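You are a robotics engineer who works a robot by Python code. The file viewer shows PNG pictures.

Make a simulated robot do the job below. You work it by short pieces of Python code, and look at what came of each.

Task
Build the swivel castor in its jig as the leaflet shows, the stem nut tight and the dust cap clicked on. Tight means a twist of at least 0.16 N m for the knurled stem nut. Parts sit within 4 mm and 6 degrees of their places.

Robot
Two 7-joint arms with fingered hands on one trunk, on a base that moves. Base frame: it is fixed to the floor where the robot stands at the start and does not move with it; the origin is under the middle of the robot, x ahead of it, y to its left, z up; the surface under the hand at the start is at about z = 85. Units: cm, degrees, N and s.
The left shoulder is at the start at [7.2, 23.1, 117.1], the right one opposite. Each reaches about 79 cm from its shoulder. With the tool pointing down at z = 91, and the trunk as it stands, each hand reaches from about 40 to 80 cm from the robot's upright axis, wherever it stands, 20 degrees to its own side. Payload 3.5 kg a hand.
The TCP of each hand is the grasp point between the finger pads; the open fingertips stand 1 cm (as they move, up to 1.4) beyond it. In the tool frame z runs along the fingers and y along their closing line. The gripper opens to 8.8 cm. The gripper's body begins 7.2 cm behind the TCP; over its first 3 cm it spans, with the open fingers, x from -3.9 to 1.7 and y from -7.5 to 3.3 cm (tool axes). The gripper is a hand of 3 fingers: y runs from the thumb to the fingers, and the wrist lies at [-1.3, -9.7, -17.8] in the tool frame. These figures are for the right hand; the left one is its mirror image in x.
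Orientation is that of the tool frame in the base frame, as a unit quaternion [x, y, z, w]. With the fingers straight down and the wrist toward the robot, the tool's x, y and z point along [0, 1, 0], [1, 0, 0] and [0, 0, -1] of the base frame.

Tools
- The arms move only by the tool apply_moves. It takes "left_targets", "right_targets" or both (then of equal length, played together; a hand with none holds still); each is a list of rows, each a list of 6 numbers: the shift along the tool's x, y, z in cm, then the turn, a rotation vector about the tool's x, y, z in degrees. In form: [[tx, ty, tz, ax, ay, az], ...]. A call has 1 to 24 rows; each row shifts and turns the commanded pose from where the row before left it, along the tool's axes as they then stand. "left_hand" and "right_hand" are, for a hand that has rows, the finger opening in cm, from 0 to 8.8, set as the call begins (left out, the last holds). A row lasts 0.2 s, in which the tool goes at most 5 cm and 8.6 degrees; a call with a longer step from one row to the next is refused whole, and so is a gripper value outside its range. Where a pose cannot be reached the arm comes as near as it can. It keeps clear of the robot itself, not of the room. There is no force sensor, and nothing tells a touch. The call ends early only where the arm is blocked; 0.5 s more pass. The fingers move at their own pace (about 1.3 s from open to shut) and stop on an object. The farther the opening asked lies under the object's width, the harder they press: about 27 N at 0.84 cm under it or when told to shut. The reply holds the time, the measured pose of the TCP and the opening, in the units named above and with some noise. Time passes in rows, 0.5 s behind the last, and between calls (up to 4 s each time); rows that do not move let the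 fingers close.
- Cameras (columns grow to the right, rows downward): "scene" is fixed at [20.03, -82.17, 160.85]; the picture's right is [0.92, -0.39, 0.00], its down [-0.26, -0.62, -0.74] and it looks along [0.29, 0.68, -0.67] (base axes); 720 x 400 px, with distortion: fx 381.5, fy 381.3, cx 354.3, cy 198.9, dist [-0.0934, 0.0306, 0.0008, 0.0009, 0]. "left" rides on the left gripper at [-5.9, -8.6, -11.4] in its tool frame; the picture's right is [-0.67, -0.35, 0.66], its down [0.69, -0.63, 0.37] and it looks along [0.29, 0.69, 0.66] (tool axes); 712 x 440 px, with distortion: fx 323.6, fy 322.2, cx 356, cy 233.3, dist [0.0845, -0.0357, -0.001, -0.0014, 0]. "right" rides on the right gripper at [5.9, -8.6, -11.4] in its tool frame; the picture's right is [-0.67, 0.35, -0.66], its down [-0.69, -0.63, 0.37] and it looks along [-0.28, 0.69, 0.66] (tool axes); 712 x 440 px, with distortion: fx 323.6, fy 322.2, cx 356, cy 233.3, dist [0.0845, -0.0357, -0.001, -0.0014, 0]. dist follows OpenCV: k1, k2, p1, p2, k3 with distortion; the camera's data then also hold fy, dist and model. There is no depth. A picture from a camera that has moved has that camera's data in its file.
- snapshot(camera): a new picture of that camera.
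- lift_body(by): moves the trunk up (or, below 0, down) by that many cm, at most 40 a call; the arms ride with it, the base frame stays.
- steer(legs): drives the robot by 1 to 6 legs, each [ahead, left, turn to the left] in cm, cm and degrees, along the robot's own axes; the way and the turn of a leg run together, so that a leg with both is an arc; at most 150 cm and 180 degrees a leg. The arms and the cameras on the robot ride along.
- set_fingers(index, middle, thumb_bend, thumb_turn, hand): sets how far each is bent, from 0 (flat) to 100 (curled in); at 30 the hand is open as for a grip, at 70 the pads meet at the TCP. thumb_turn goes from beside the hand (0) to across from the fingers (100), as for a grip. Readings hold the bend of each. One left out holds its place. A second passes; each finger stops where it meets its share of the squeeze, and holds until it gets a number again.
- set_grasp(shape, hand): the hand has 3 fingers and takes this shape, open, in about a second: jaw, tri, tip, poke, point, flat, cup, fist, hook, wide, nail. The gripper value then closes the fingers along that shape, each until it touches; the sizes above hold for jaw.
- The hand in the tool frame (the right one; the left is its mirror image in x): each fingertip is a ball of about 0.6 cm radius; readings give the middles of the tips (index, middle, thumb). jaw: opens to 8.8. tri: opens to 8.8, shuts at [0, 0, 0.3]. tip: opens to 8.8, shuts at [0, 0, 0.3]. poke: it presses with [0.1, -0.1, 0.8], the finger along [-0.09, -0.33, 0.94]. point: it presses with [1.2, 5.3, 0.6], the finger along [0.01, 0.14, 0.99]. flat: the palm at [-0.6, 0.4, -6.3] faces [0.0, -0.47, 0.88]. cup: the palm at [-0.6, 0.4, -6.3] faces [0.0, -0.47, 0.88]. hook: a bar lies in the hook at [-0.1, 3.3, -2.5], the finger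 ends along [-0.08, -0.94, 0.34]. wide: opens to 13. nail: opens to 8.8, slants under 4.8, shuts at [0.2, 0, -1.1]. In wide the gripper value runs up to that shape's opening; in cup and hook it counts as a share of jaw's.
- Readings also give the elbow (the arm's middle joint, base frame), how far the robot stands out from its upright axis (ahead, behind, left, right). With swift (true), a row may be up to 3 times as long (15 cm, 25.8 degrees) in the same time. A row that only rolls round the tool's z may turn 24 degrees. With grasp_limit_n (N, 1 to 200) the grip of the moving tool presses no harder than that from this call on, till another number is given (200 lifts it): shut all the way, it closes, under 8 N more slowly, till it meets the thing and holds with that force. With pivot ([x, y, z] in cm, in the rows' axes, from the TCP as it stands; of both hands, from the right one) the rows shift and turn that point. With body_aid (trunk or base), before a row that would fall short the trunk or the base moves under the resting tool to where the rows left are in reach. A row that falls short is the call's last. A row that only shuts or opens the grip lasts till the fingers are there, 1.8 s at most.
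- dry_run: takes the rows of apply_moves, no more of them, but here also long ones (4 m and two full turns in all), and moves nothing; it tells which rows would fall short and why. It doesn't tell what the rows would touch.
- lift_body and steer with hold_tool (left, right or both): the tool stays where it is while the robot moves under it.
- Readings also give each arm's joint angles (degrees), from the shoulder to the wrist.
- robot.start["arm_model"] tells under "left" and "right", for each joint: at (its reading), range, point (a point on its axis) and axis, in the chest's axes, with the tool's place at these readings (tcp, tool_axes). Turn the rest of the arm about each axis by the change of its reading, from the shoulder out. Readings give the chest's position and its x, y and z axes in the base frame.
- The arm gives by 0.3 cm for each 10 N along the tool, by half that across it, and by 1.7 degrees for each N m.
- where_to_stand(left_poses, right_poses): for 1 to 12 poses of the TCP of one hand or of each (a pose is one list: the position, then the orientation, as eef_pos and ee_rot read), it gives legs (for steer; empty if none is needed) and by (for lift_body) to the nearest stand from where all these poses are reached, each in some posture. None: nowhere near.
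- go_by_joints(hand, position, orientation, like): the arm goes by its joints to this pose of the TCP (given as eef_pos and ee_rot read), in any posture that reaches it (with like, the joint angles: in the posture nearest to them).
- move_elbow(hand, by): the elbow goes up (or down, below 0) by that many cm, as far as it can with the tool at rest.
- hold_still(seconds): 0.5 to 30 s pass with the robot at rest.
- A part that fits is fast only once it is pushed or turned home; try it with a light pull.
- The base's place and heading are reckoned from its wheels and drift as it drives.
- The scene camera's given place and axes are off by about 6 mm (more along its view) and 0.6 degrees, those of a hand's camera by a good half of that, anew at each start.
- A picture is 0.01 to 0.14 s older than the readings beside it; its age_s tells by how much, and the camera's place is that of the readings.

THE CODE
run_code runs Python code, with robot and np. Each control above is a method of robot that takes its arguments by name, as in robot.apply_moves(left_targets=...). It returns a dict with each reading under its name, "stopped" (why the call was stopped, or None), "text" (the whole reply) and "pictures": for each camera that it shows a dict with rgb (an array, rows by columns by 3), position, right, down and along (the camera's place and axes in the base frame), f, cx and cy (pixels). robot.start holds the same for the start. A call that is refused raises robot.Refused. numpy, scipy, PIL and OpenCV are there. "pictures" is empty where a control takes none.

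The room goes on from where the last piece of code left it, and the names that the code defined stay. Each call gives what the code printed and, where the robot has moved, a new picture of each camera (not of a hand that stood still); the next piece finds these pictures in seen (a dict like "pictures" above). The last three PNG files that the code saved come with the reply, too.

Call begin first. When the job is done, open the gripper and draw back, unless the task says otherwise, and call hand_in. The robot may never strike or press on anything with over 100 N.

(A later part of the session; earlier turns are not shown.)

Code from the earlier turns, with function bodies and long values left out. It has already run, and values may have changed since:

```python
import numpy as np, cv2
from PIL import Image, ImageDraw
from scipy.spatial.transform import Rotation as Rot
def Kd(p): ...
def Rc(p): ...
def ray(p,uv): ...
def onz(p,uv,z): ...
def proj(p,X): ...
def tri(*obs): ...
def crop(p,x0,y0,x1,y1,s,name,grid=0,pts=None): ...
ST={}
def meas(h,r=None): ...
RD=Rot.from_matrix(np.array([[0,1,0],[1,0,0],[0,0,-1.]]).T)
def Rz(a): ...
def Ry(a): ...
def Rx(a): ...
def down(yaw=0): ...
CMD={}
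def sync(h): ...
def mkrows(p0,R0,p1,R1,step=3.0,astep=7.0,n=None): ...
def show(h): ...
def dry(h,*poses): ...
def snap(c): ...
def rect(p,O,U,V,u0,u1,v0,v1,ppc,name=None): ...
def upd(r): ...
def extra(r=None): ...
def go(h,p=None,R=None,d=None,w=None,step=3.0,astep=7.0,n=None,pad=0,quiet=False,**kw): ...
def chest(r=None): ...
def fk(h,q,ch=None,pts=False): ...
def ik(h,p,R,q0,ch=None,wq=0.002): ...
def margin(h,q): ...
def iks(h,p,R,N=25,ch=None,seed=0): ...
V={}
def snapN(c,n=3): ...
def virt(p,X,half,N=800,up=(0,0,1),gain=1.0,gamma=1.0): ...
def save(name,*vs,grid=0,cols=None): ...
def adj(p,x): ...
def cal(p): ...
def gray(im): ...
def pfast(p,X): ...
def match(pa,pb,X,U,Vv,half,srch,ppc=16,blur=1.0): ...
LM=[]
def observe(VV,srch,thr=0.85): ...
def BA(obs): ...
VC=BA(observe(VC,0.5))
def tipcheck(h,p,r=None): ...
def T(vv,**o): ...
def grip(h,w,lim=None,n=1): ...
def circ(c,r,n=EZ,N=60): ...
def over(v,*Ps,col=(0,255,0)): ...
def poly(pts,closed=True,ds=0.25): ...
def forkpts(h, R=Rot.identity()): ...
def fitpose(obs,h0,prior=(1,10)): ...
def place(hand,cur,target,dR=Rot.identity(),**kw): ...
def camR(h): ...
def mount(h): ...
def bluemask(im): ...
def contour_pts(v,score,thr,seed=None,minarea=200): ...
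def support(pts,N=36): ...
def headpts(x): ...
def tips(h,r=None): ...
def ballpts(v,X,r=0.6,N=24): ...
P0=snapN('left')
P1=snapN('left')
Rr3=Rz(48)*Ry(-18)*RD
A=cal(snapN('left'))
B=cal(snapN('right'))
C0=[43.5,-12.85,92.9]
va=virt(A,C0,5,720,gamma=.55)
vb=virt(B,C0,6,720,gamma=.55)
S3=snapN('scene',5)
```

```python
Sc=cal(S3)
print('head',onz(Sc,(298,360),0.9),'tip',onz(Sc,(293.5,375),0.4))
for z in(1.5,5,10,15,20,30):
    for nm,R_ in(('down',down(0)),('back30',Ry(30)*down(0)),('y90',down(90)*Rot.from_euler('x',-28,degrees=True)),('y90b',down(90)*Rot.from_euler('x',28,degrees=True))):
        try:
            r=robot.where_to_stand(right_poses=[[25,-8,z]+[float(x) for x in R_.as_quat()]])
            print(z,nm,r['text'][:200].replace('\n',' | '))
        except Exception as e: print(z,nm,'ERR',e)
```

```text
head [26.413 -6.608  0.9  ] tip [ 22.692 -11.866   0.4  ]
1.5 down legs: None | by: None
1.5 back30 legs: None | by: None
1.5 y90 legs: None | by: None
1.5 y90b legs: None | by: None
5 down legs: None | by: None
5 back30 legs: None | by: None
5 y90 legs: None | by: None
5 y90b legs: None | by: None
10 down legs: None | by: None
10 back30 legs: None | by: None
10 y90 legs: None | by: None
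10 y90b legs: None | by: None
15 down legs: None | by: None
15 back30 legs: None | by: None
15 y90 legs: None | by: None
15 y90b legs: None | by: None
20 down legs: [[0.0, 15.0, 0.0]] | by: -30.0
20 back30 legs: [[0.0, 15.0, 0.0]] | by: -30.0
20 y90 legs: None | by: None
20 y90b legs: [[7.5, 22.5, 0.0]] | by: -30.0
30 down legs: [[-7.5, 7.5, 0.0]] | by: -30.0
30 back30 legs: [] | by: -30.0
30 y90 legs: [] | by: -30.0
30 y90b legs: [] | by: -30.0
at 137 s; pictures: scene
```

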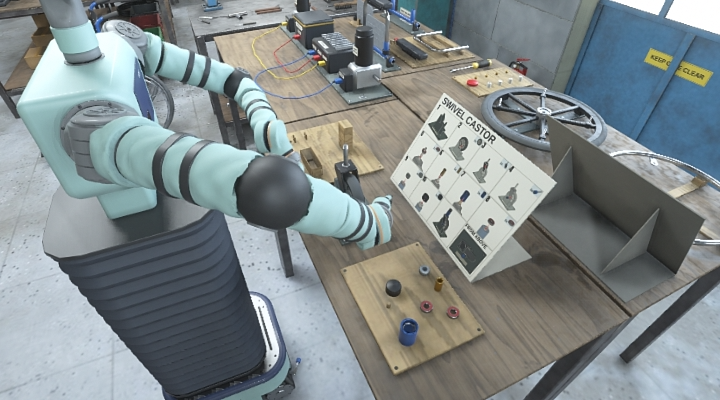

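```python
go('right',[50,-36,110],down(15),quiet=True)
go('left',[38.5,-8,104],w=8.8,quiet=True)
go('left',[45,15,116],down(-20),pad=1)
r=upd(robot.set_grasp(shape='jaw',hand='left'))
go('left',[58,25,125],Ry(-10)*down(0),pad=1)
V['T1']=snapN('left',4)
save('a.png',crop(S3,330,0,560,110,6,None,20))
save('b.png',crop(V['T1'],0,0,712,440,2,None))
```

```text
left t 144.6 pos [ 45.01  15.06 116.13] err [0.01 0.06 0.13] rerr [-0.3 -0.1  0.3] w 7.96 J [72.2, 67.1, -52.8, 123.7, 94.2, -90.3, 80.7]
left t 147.7 pos [ 58.19  25.17 125.02] err [0.19 0.17 0.02] rerr [-0.2  0.3 -0.1] w 8.13 J [78.6, 67.2, -49.8, 97.1, 89.8, -90.1, 73.9]
at 149 s; pictures: scene, right, left, a.png, b.png
```

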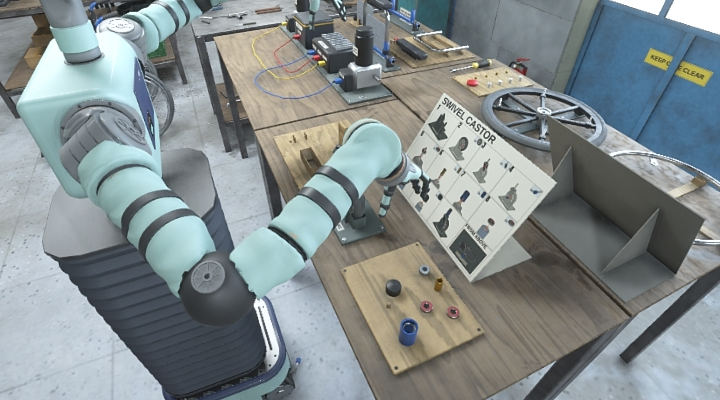

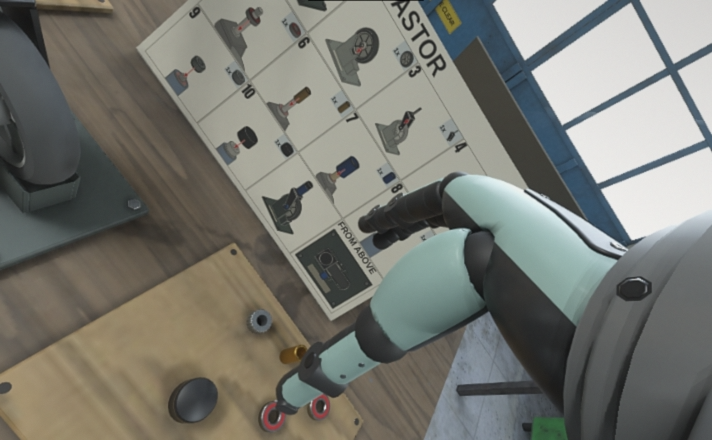

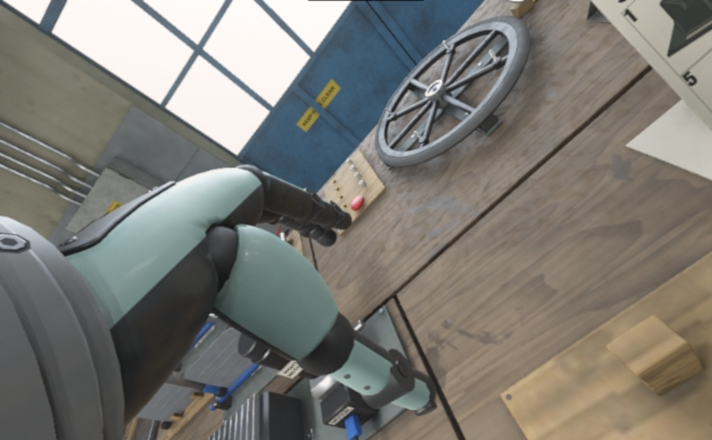

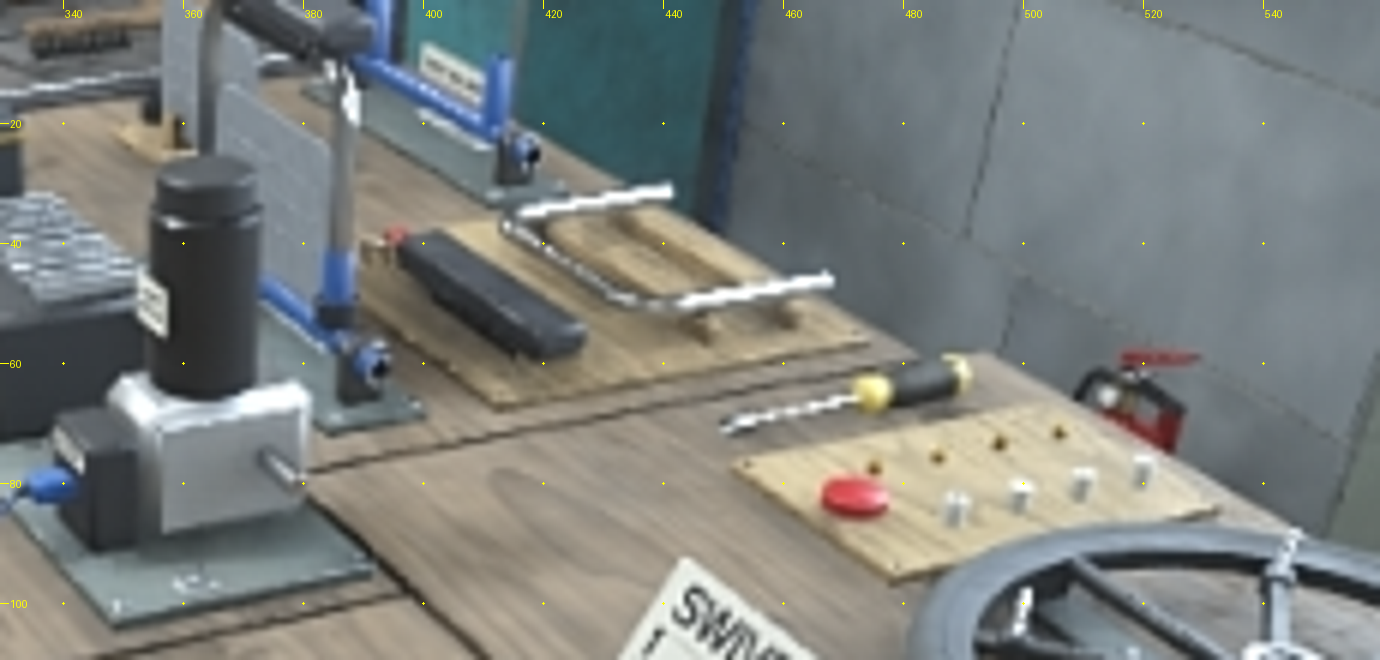

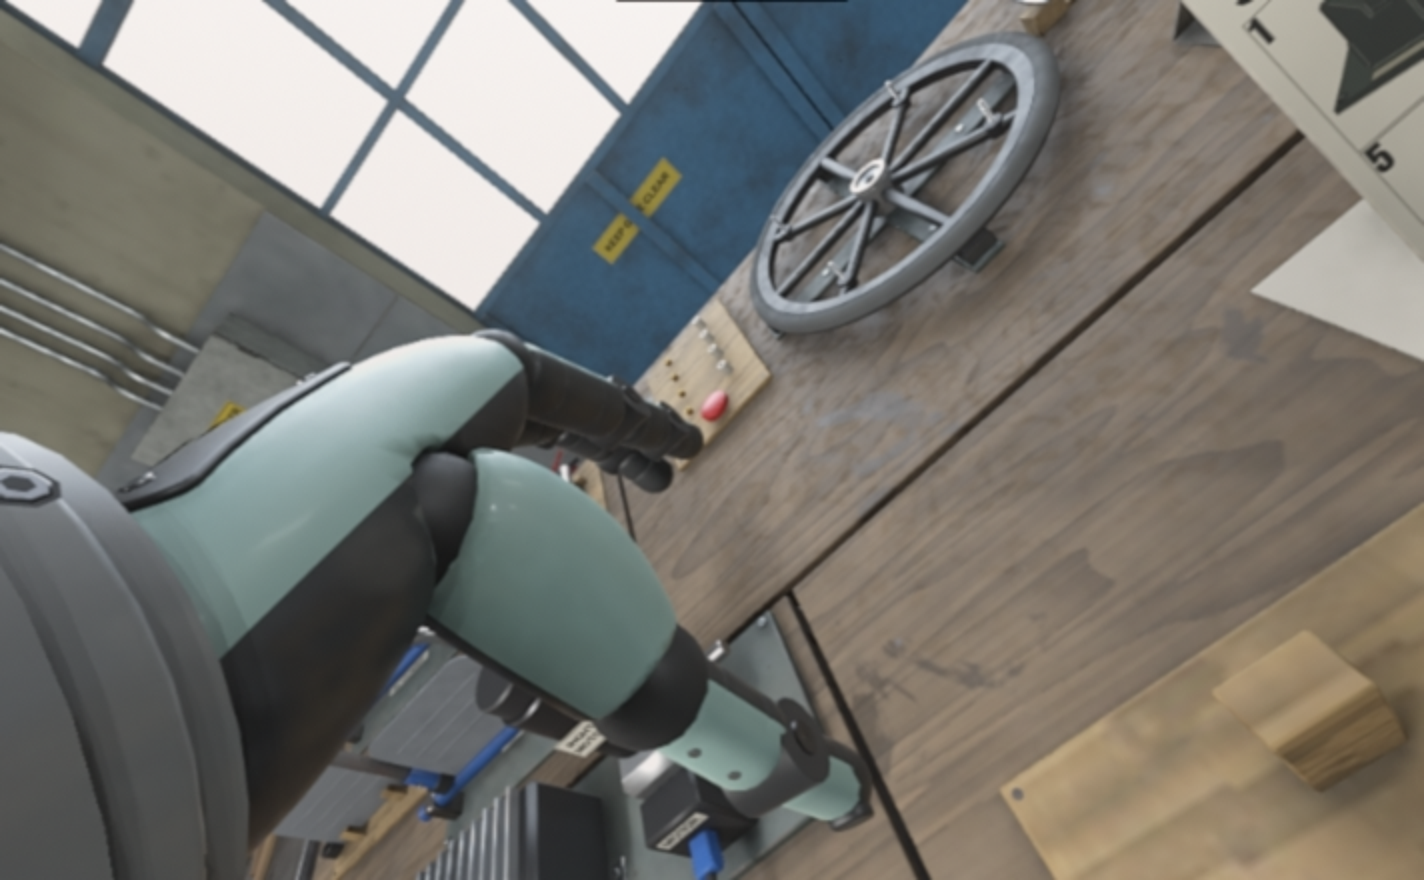

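```python
Xs=np.array([L['X'] for L in LM if L['n']=='leaf']);c0=Xs.mean(0)
u,sv,vt=np.linalg.svd(Xs-c0);nL=vt[2]*np.sign(vt[2][2]);print(c0,nL,sv)
def onplane(p,uv,c,n):
    v=ray(p,uv);o=np.array(p['position']);return o+v*((c-o)@n)/(v@n)
for k,uv in(('R1',(305,262)),('R1',(453,135)),('R1',(57,35)),('R3',(311,158)),('R3',(509,78))): print(k,onplane(VC[k],uv,c0,nL))
print('base plate corner',onz(cal(V['T1']),(626,146),85.2),onz(Sc,(531,257),85.2))
save('a.png',crop(S3,430,160,580,300,6,None,20),virt(VC['L4'],[72,-3,90],14,840,gamma=.8))
```

```text
[ 72.544 -24.389  96.79 ] [-0.865  0.008  0.502] [61.573 34.52   0.463]
R1 [ 65.884 -44.624  85.623]
R1 [ 80.813 -44.775 111.339]
R1 [66.28  -2.816 85.675]
R3 [66.291 -2.823 85.694]
R3 [ 81.215  -2.701 111.399]
base plate corner [85.425 -2.663 85.2  ] [ 85.047 -44.59   85.2  ]
at 149 s; pictures: a.png
```

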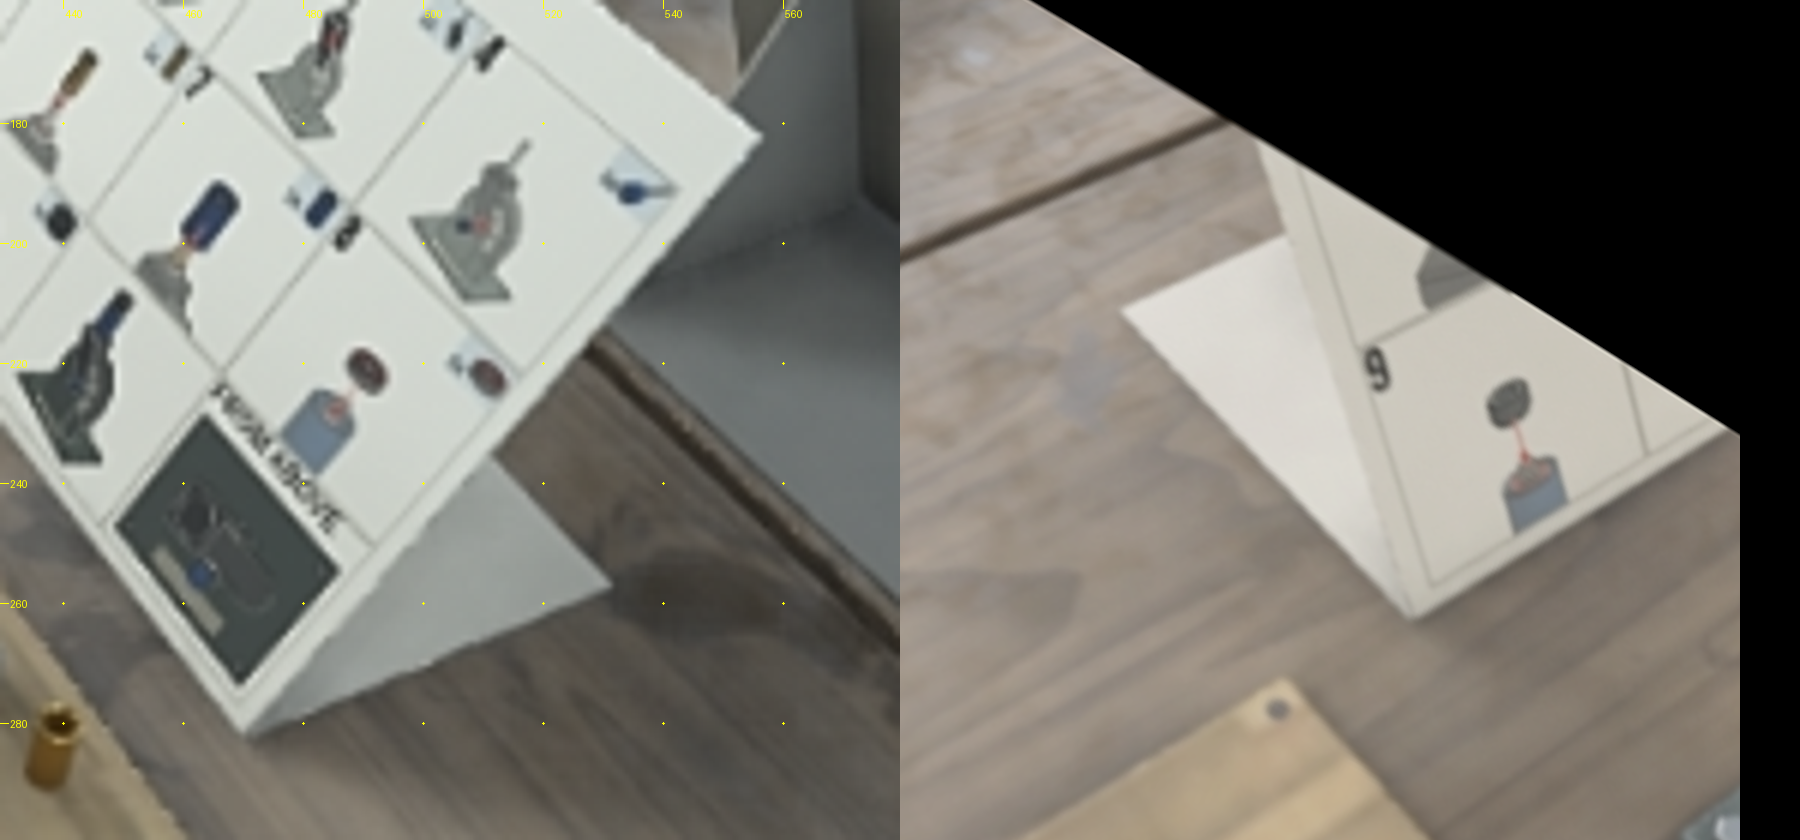

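```python
r=upd(robot.set_grasp(shape='point',hand='left'));print(r['left_fingertips'])
Rp=Rz(-20)*Ry(-15)*RD
tipT=np.array(r['left_fingertips'][0])
y_,z_=-5.0,102.0
xf=c0[0]-(nL[1]*(y_-c0[1])+nL[2]*(z_-c0[2]))/nL[0]
ball=np.array([xf,y_,z_])+0.6*nL
tcp=ball-Rp.apply(tipT);print(ball,tcp)
dry('left',(tcp+[-6,0,8],Rp),(tcp+[-1,0,0],Rp),(tcp+[0.6,0,0],Rp))
go('left',tcp+[-6,0,8],Rp,quiet=True)
go('left',tcp+[-1.2,0,0],Rp,step=2,pad=1)
B0=snapN('right',3)
def shift(a,b,box):
    x0,y0,x1,y1=box
    return np.round(cv2.phaseCorrelate(gray(a['rgb'])[y0:y1,x0:x1],gray(b['rgb'])[y0:y1,x0:x1],cv2.createHanningWindow((x1-x0,y1-y0),cv2.CV_32F))[0],2)
e0=meas('left')[0]-CMD['left'][0]
for i in range(7):
    go('left',d=[0.28,0,0],quiet=True)
    e=meas('left')[0]-CMD['left'][0]-e0
    B1=snapN('right',1);print(i,np.round(e,2),shift(B0,B1,(170,40,300,170)))
    if np.linalg.norm(e)>0.35: break
go('left',d=[-3,0,0])
```

```text
[[-1.22, 5.7, -0.17], [0.87, -0.69, -4.28], [-1.62, 2.8, -2.32]]
[ 75.22   -4.995 102.301] [ 70.505  -1.981 100.662]
every row is in reach
left fingertips at the last pose, as now bent (base frame): [[75.9, -4.8, 102.4], [69.8, -0.5, 104.7], [72.6, -4.1, 103.7]]
left t 158.0 pos [ 69.38  -1.88 100.75] err [0.08 0.1  0.09] rerr [0.2 0.1 0.2] w 8.07 J [75.6, 11.4, -62.3, 38.8, 54.4, -42.0, 45.4]
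0 [ 0.08  0.   -0.03] [0.46 0.5 ]
1 [ 0.08 -0.06 -0.07] [0.54 0.52]
2 [ 0.   -0.08 -0.16] [0.53 0.55]
3 [ 0.19 -0.03 -0.18] [0.49 0.46]
4 [ 0.    0.04 -0.18] [ 1.51 -0.18]
5 [ 0.09 -0.07 -0.04] [ 2.87 -0.67]
6 [-0.15  0.15 -0.23] [ 3.2  -1.36]
left t 164.7 pos [ 68.25  -1.64 100.71] err [-0.01  0.34  0.05] rerr [-0.  -0.2  0.1] w 8.06 J [78.8, 16.7, -76.4, 46.8, 57.0, -40.1, 57.8]
at 165 s; pictures: scene, left
```

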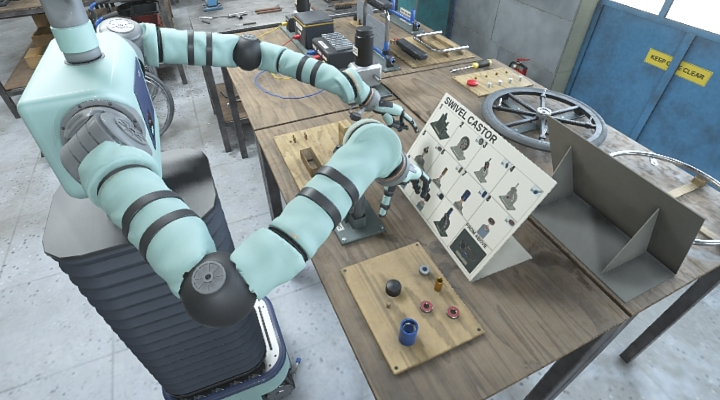

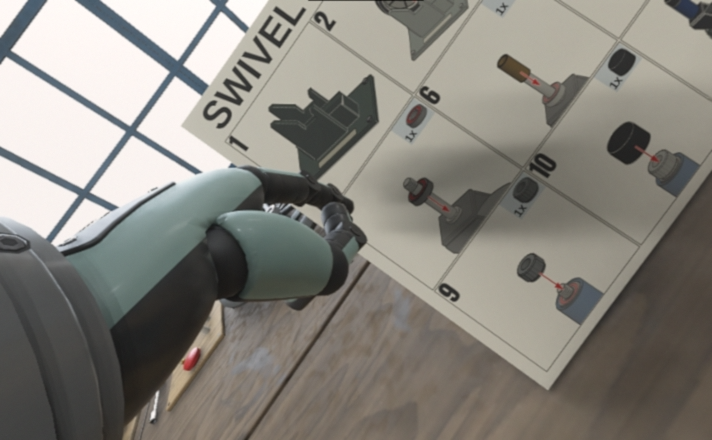

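```python
B1=snapN('right',3)
print('leaflet',shift(B0,B1,(170,40,300,170)),shift(B0,B1,(280,20,440,160)),shift(B0,B1,(290,220,356,300)),'jig',shift(B0,B1,(20,140,160,260)),'tray',shift(B0,B1,(150,280,280,430)))
d=np.abs(B1['rgb'].astype(int)-B0['rgb']).sum(-1).clip(0,255).astype(np.uint8)
Image.fromarray(d).resize((1424,880)).save('a.png')
```

```text
leaflet [ 3.41 -0.57] [ 1.85 -0.28] [ 0.16 -1.03] jig [-0.11  0.48] tray [0.58 0.5 ]
at 165 s; pictures: a.png
```

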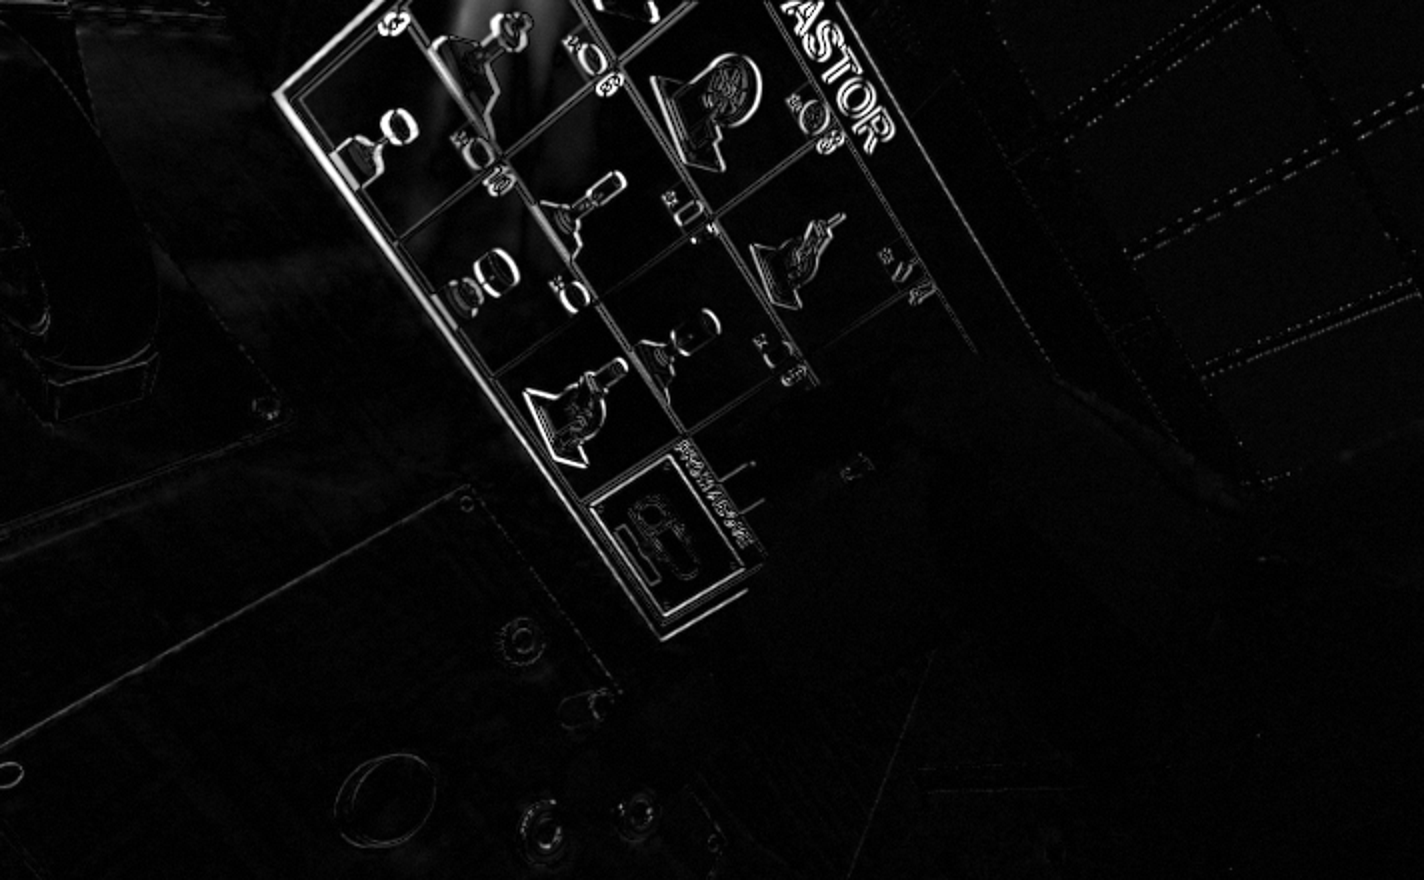

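```python
print('leg FL foot',onz(Sc,(290,276),0),'table edge',onz(Sc,(253,131),85),onz(Sc,(378,399),85),'right end',onz(Sc,(633,316),85),onz(Sc,(478,399),85))
print('leg FR foot',onz(A,(586,138),0),'table corner',onz(A,(296,22),85))
for uv in((286,352),(268,296),(293,386),(240,388)): print(uv,[np.round(onz(Sc,uv,z)) for z in(5,15,25)])
go('left',[55,14,116],down(0),quiet=True)
r=upd(robot.set_grasp(shape='jaw',hand='left'))
R_=Rz(-30)*Ry(45)*RD
q,e=ik('left',np.array([32,12,112.]),R_,ST['r']['left_joint angles']);print(q,e)
dry('left',([32,12,112],R_))
save('a.png',crop(snapN('scene',3),0,0,360,400,3,None,20))
```

```text
leg FL foot [36.14  37.752  0.   ] table edge [33.325 41.799 85.   ] [ 34.595 -59.421  85.   ] right end [ 95.014 -67.65   85.   ] [ 51.872 -67.219  85.   ]
leg FR foot [ 36.709 -62.439   0.   ] table corner [ 34.197 -64.547  85.   ]
(286, 352) [array([23., -3.,  5.]), array([22., -8., 15.]), array([ 22., -13.,  25.])]
(268, 296) [array([23., 27.,  5.]), array([22., 20., 15.]), array([22., 13., 25.])]
(293, 386) [array([ 21., -18.,   5.]), array([ 21., -22.,  15.]), array([ 21., -26.,  25.])]
(240, 388) [array([  1., -11.,   5.]), array([  2., -15.,  15.]), array([  4., -20.,  25.])]
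[  93.613   53.882  -80.497  116.073  138.262 -105.323   83.193] 0.0008297550764570287
every row is in reach
left fingertips at the last pose, as now bent (base frame): [[34.8, 10.0, 108.3], [35.2, 11.4, 108.4], [28.9, 13.9, 115.3]]
at 169 s; pictures: scene, left, a.png
```

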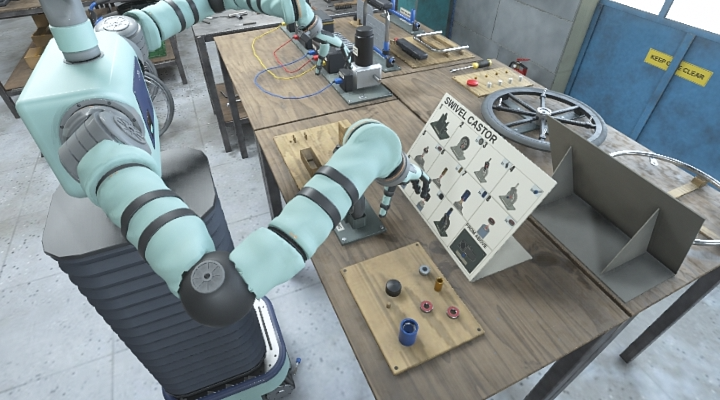

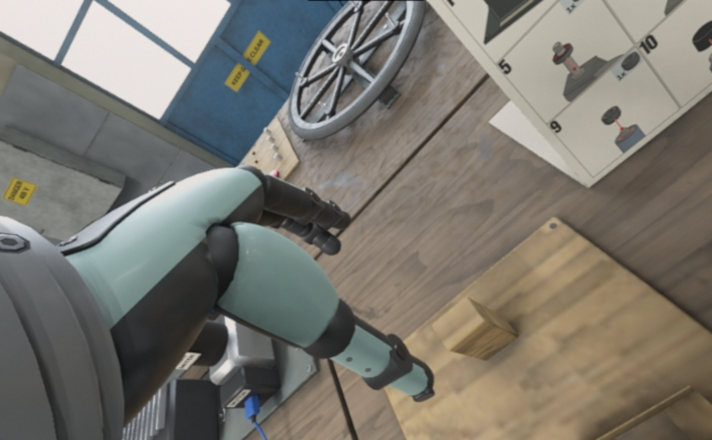

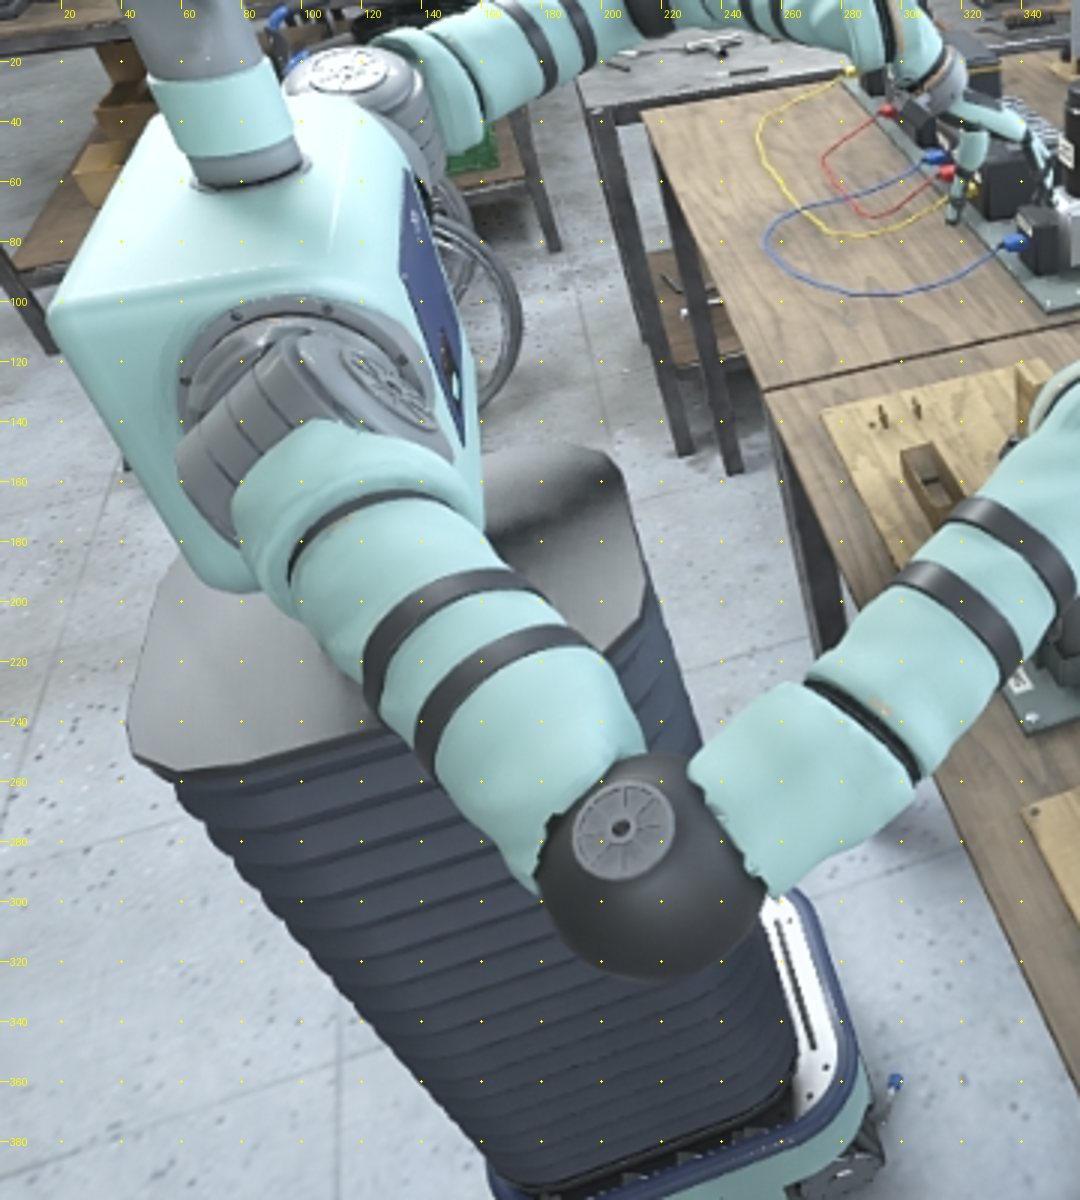

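```python
go('left',[32,12,112],R_,pad=1)
A=cal(snapN('left',4))
va=virt(A,[24,-9,1],30,900,up=(1,0,0),gamma=.7)
save('a.png',va,grid=50)
```

```text
left t 171.0 pos [ 31.93  12.04 112.  ] err [-0.07  0.04  0.  ] rerr [-0.1 -0.2  0.2] w 8.8 J [94.0, 54.6, -80.5, 117.0, 138.4, -105.1, 83.6]
at 171 s; pictures: scene, left, a.png
```

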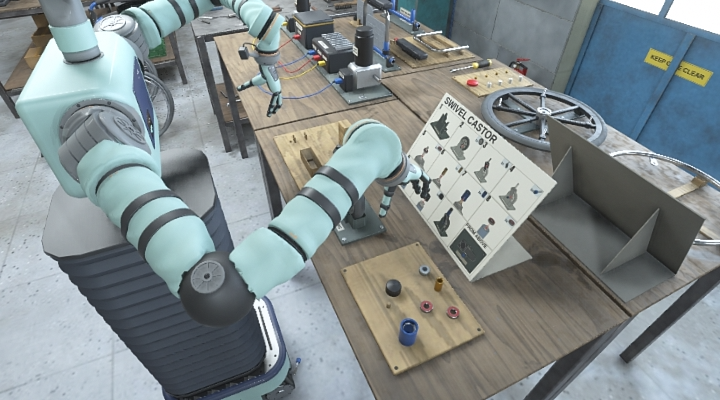

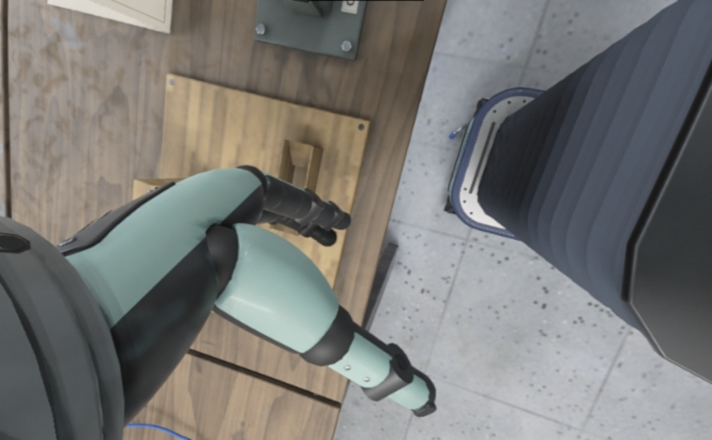

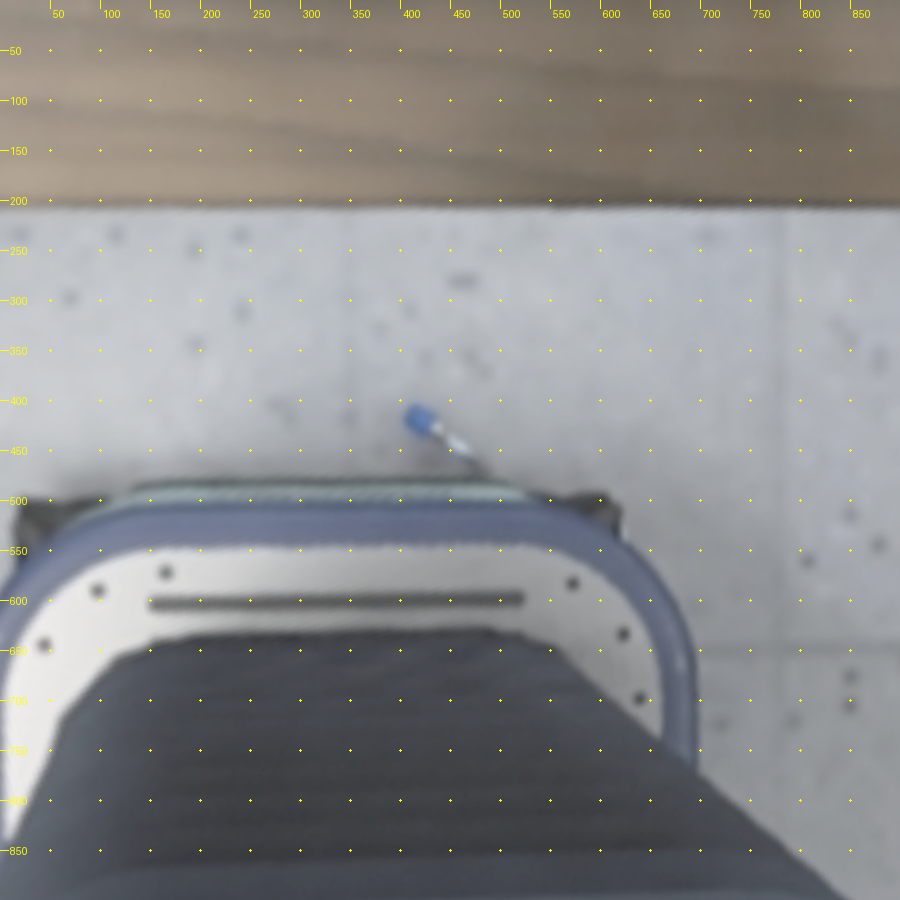

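```python
go('left',[42,22,112],down(-10),quiet=True)
go('right',[44,-30,112],down(10),quiet=True)
r=upd(robot.steer(legs=[[-45,0,0]]));extra();print(r['robot x, y, heading']);sync('left');sync('right')
for h,sg in(('right',-1),('left',1)):
    R_=Ry(20)*down(0)
    sols=iks(h,[-28,sg*36,62],R_,12)
    for m,q,e in sols[:5]: print(h,round(m),np.round(q),np.round(e))
```

```text
[-45.22, 0.1, 0.2]
right 62 [ -3.  53. -60.  82.  16. -31.  72.] [-43. -46. 106.]
right 9 [  43.  -12.  138.   82.   11.  -68. -102.] [-25. -17. 102.]
right 3 [  46.   43. -144.   82.  143.   44.  -30.] [-24. -41. 110.]
right 3 [ 31. -20. 116.  82.  18. -70. -85.] [-31. -15. 100.]
right 3 [ 46.  -9. 144.  82. 152.  67.  36.] [-24. -19. 103.]
left 61 [ -2.  53. -61.  83.  15. -32.  74.] [-43.  47. 106.]
left 10 [  43.  -13.  137.   82.   12.  -68. -101.] [-26.  17. 102.]
left 3 [ 34. -20. 119.  83.  17. -69. -88.] [-30.  15. 100.]
left 3 [  46.   43. -144.   82.  144.   44.  -31.] [-24.  41. 110.]
left 3 [ 46. -10. 144.  82. 153.  67.  36.] [-24.  19. 103.]
at 177 s; pictures: scene, right, left
```

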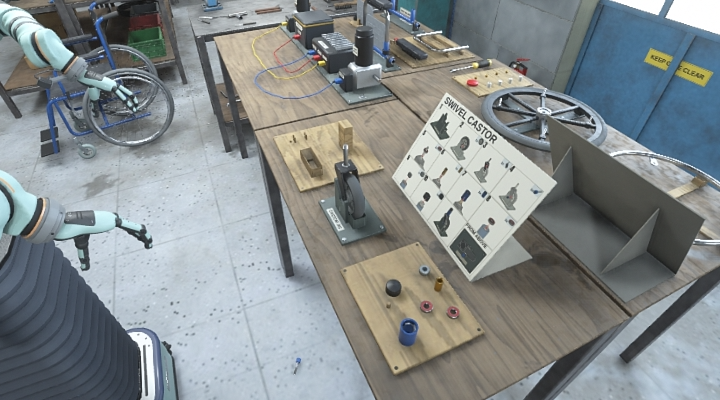

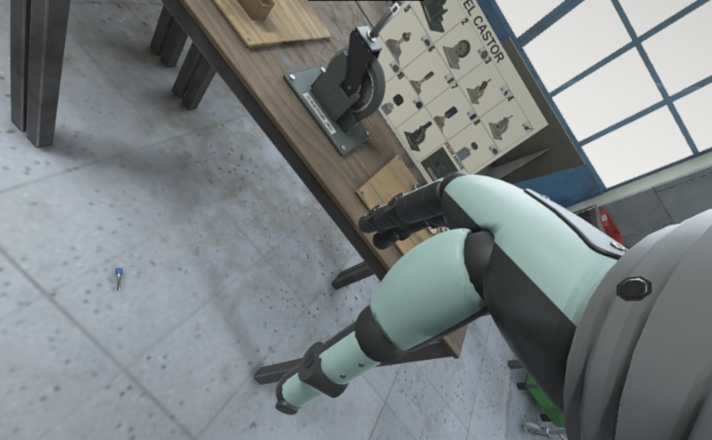

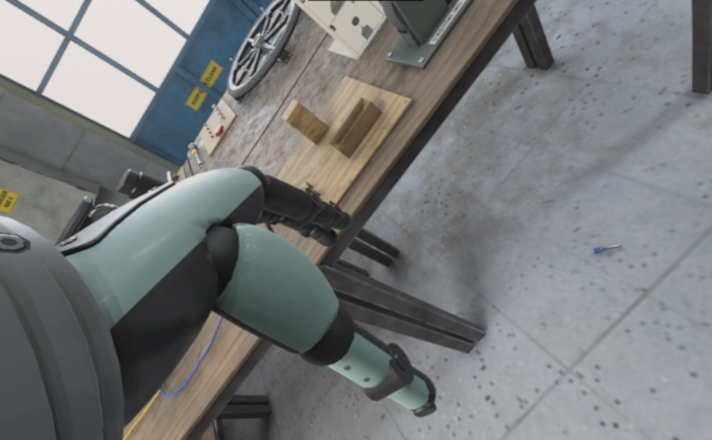

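```python
for h,sg in(('right',-1),('left',1)):
    go(h,[-5,sg*33,85],Ry(5)*down(0),step=4,quiet=True)
    go(h,[-12,sg*34,68],Ry(15)*down(0),step=4)
r=upd(robot.lift_body(by=-34.4));print(r['text']);sync('left');sync('right')
for h in('right','left'): print(h,fk(h,r[h+'_joint angles'],pts=True)[2], fk(h,r[h+'_joint angles'])[0])
```

```text
!! right hand out of reach, approached as far as the arm can row 2 (row 2: joint 5, 7 at its end (1 is at the shoulder); short by 2.0 cm and 1.0 degrees)
>> right hand out of reach, approached as far as the arm can: row 2 (row 2: joint 5, 7 at its end (1 is at the shoulder); short by 2.0 cm and 1.0 degrees)
right t 178.1 pos [ -1.55 -30.55 106.17] err [ 3.45  2.45 21.17] rerr [ 0.7 -4.   8.5] w 8.76 J [19.4, 54.7, -3.2, 123.9, -163.4, 107.0, 173.2]
Traceback (most recent call last):
  File "code47", line 3, in <module>
    go(h,[-5,sg*33,85],Ry(5)*down(0),step=4,quiet=True)
    ~~^^^^^^^^^^^^^^^^^^^^^^^^^^^^^^^^^^^^^^^^^^^^^^^^^
RuntimeError: move fell short
at 178 s; pictures: scene, right
```

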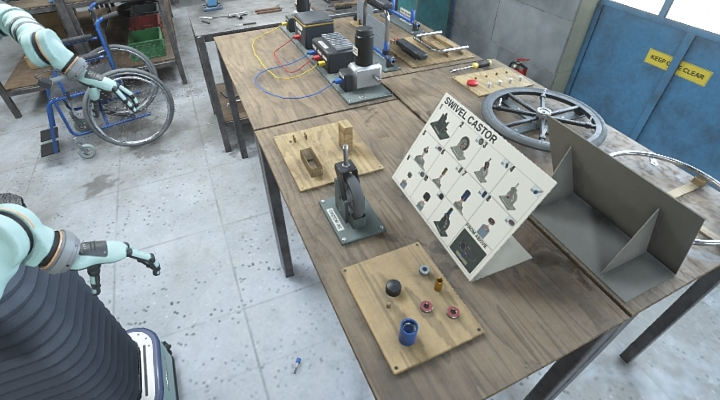

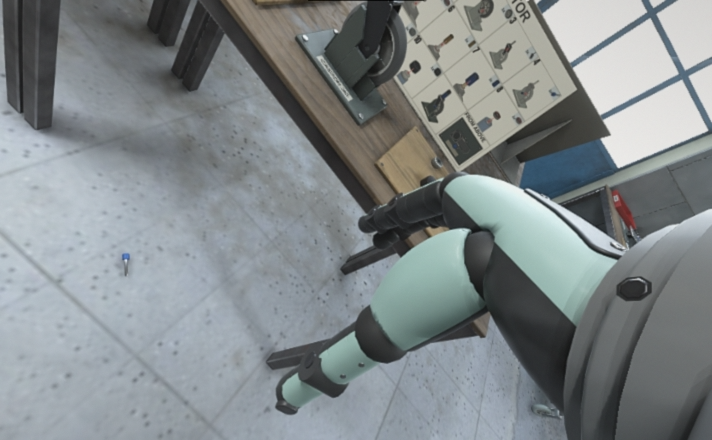

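```python
def gj(h,p,R,like):
    p=np.array(p,float);q,e=ik(h,p,R,like);print('like',np.round(q),round(e,2))
    r=upd(robot.go_by_joints(hand=h,position=[float(x) for x in p],orientation=[float(x) for x in R.as_quat()],like=[float(x) for x in q]));extra()
    CMD[h]=(p,R);show(h)
gj('right',[-8,-35,75],Ry(15)*down(0),[20,50,-55,90,50,-50,50])
gj('left',[-8,35,75],Ry(15)*down(0),[20,50,-55,90,50,-50,50])
r=upd(robot.lift_body(by=-34.4));print(r['text']);sync('left');sync('right')
for h in('right','left'): print(h,fk(h,r[h+'_joint angles'],pts=True)[2], fk(h,r[h+'_joint angles'])[0])
```

```text
like [ 16.  58. -50.  91.  50. -51.  58.] 0.0
right t 181.9 pos [ -8.05 -34.95  75.03] err [-0.05  0.05  0.03] rerr [ 0.1  0.  -0. ] w 8.77 J [15.9, 58.6, -50.1, 91.9, 50.1, -51.4, 58.0]
like [ 17.  57. -50.  91.  50. -52.  58.] 0.0
left t 184.4 pos [-8.02 35.09 75.07] err [-0.02  0.09  0.07] rerr [ 0.1 -0.  -0.2] w 8.8 J [15.9, 57.6, -49.4, 92.2, 50.0, -52.9, 57.8]
!! right hand out of reach, approached as far as the arm can row 1
time: 189.2
left_eef_pos: [-8.14, 35.11, 41.13]
left_ee_rot: [0.7, 0.702, -0.094, -0.093]
left_gripper_width: 8.8
left_shape: jaw
left_bend: [30.0, 30.0, 33.0, 97.0]
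left_fingertips: [[-0.57, 5.03, 0.15], [0.91, 5.05, 0.31], [-0.04, -5.04, 0.09]]
left_joint angles: [0.6, 67.3, -17.4, 123.9, 39.3, -59.5, 68.0]
left_elbow: [-32.94, 51.7, 74.51]
right_eef_pos: [-8.02, -35.1, 41.23]
right_ee_rot: [0.701, 0.701, -0.094, -0.092]
right_gripper_width: 8.77
right_shape: jaw
right_bend: [30.0, 30.0, 30.0, 97.0]
right_fingertips: [[0.47, 4.94, 0.27], [-0.89, 4.99, 0.25], [0.0, -5.01, 0.09]]
right_joint angles: [-0.6, 67.8, -16.6, 123.7, 38.8, -58.4, 67.8]
right_elbow: [-32.92, -51.12, 74.96]
right hand out of reach, approached as far as the arm can: row 1
trunk travel left (down, up): [0.0, 45.5]
robot x, y, heading: [-45.21, 0.1, 0.2]
stands out: [44.0, 25.2, 59.1, 59.3]
chest position: [-32.33, 0.2, 88.63]
chest axes: [[0.86, 0.0022, -0.5103], [-0.0025, 1.0, 0.0], [0.5103, 0.0013, 0.86]]
right [[-29.037 -17.012  86.818]
 [-29.03  -23.751  86.836]
 [-30.792 -32.117  83.932]
 [-32.937 -51.345  75.074]
 [-26.111 -47.884  69.285]
 [-12.945 -36.176  61.076]
 [-10.874 -36.199  55.979]] [ -8.153 -35.01   41.395]
left [[-29.133  17.588  86.8  ]
 [-29.133  24.331  86.784]
 [-30.879  32.659  83.742]
 [-32.956  51.748  74.588]
 [-26.098  48.178  68.913]
 [-12.89   36.303  61.02 ]
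 [-10.838  36.3    55.907]] [-8.164 35.009 41.326]
at 189 s; pictures: scene, right, left
```

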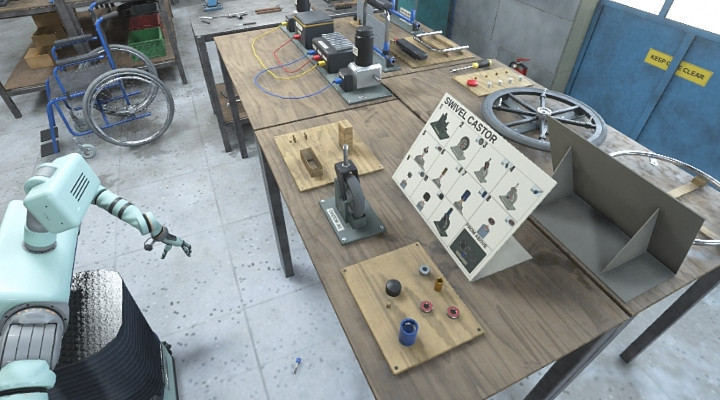

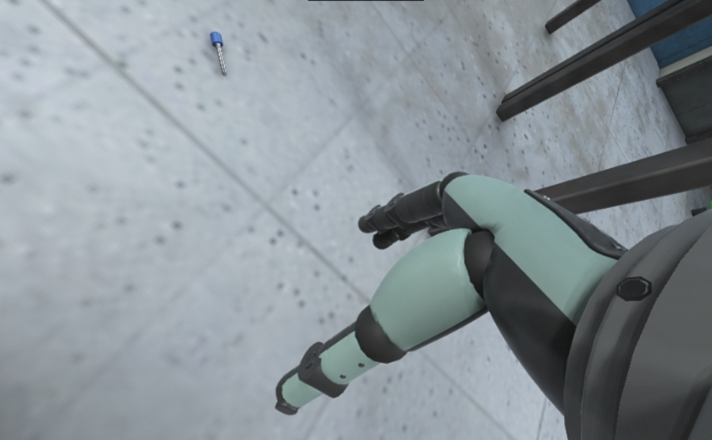

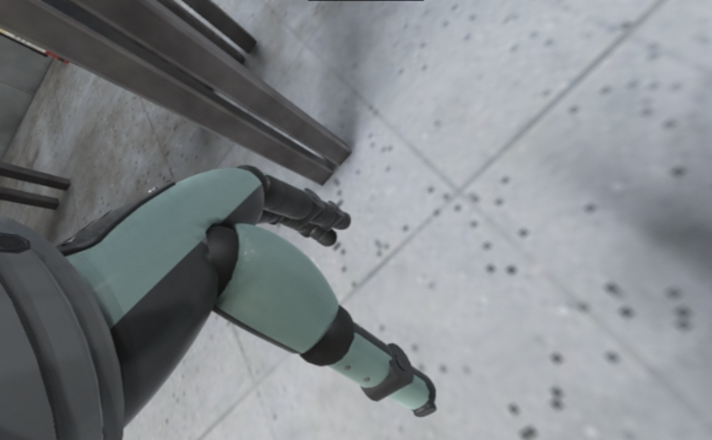

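```python
CHLOW=(np.array(r['chest position'])-np.array([-45.21,0.1,0]),chest(r)[1])
r=upd(robot.lift_body(by=24));extra();sync('left');sync('right');print(r['chest position'],r['trunk travel left (down, up)'])
gj('right',[-3,-32,112],down(10),[60,90,-65,115,90,-60,60])
gj('left',[0,22,118],down(0),[90,80,-75,120,90,-80,90])
S4=cal(snapN('scene',4))
for uv in((390.5,179),(471,281.5),(444,93),(556,182)): print(uv)
save('a.png',crop(S4,370,80,570,300,5,None,20))
c_,C_=chest()
for bx in(8,10,12):
  ch=(c_+np.array([bx+45.2,-43,0]),C_)
  for tl in(0,8,15):
    q,e=ik('left',np.array([80.0,-23.7,108.9]),Ry(tl)*down(0),[95,45,-85,60,95,-60,70],ch);print(bx,tl,np.round(q),round(e,2))
```

```text
[-43.77, 0.29, 116.22] [-24.0, 21.5]
like [ 76. 111. -51. 128. 115. -72.  56.] 0.0
right t 194.7 pos [ -2.99 -32.15 112.01] err [ 0.01 -0.15  0.01] rerr [-0.2 -0.1  0.1] w 8.78 J [63.3, 110.2, -38.3, 127.8, 114.9, -72.0, 56.0]
like [110.  85. -71. 122. 118. -98.  94.] 0.0
left t 197.8 pos [  0.15  21.92 118.02] err [ 0.15 -0.08  0.02] rerr [ 0.1  0.2 -0.1] w 8.8 J [111.0, 85.2, -69.9, 122.4, 119.0, -99.5, 94.8]
(390.5, 179)
(471, 281.5)
(444, 93)
(556, 182)
8 0 [103.  42. -81.  49. 104. -73.  52.] 0.0
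8 8 [104.  31. -75.  25. 111. -84.  41.] 0.01
8 15 [106.  25. -77.  11. 117. -88.  35.] 1.31
10 0 [103.  47. -83.  59. 103. -73.  59.] 0.0
10 8 [103.  40. -79.  44. 112. -84.  51.] 0.0
10 15 [105.  26. -72.  13. 114. -94.  38.] 0.05
12 0 [104.  52. -84.  68. 102. -73.  64.] 0.0
12 8 [104.  46. -82.  56. 112. -83.  57.] 0.0
12 15 [104.  39. -78.  40. 118. -93.  52.] 0.0
at 198 s; pictures: scene, right, left, a.png
```

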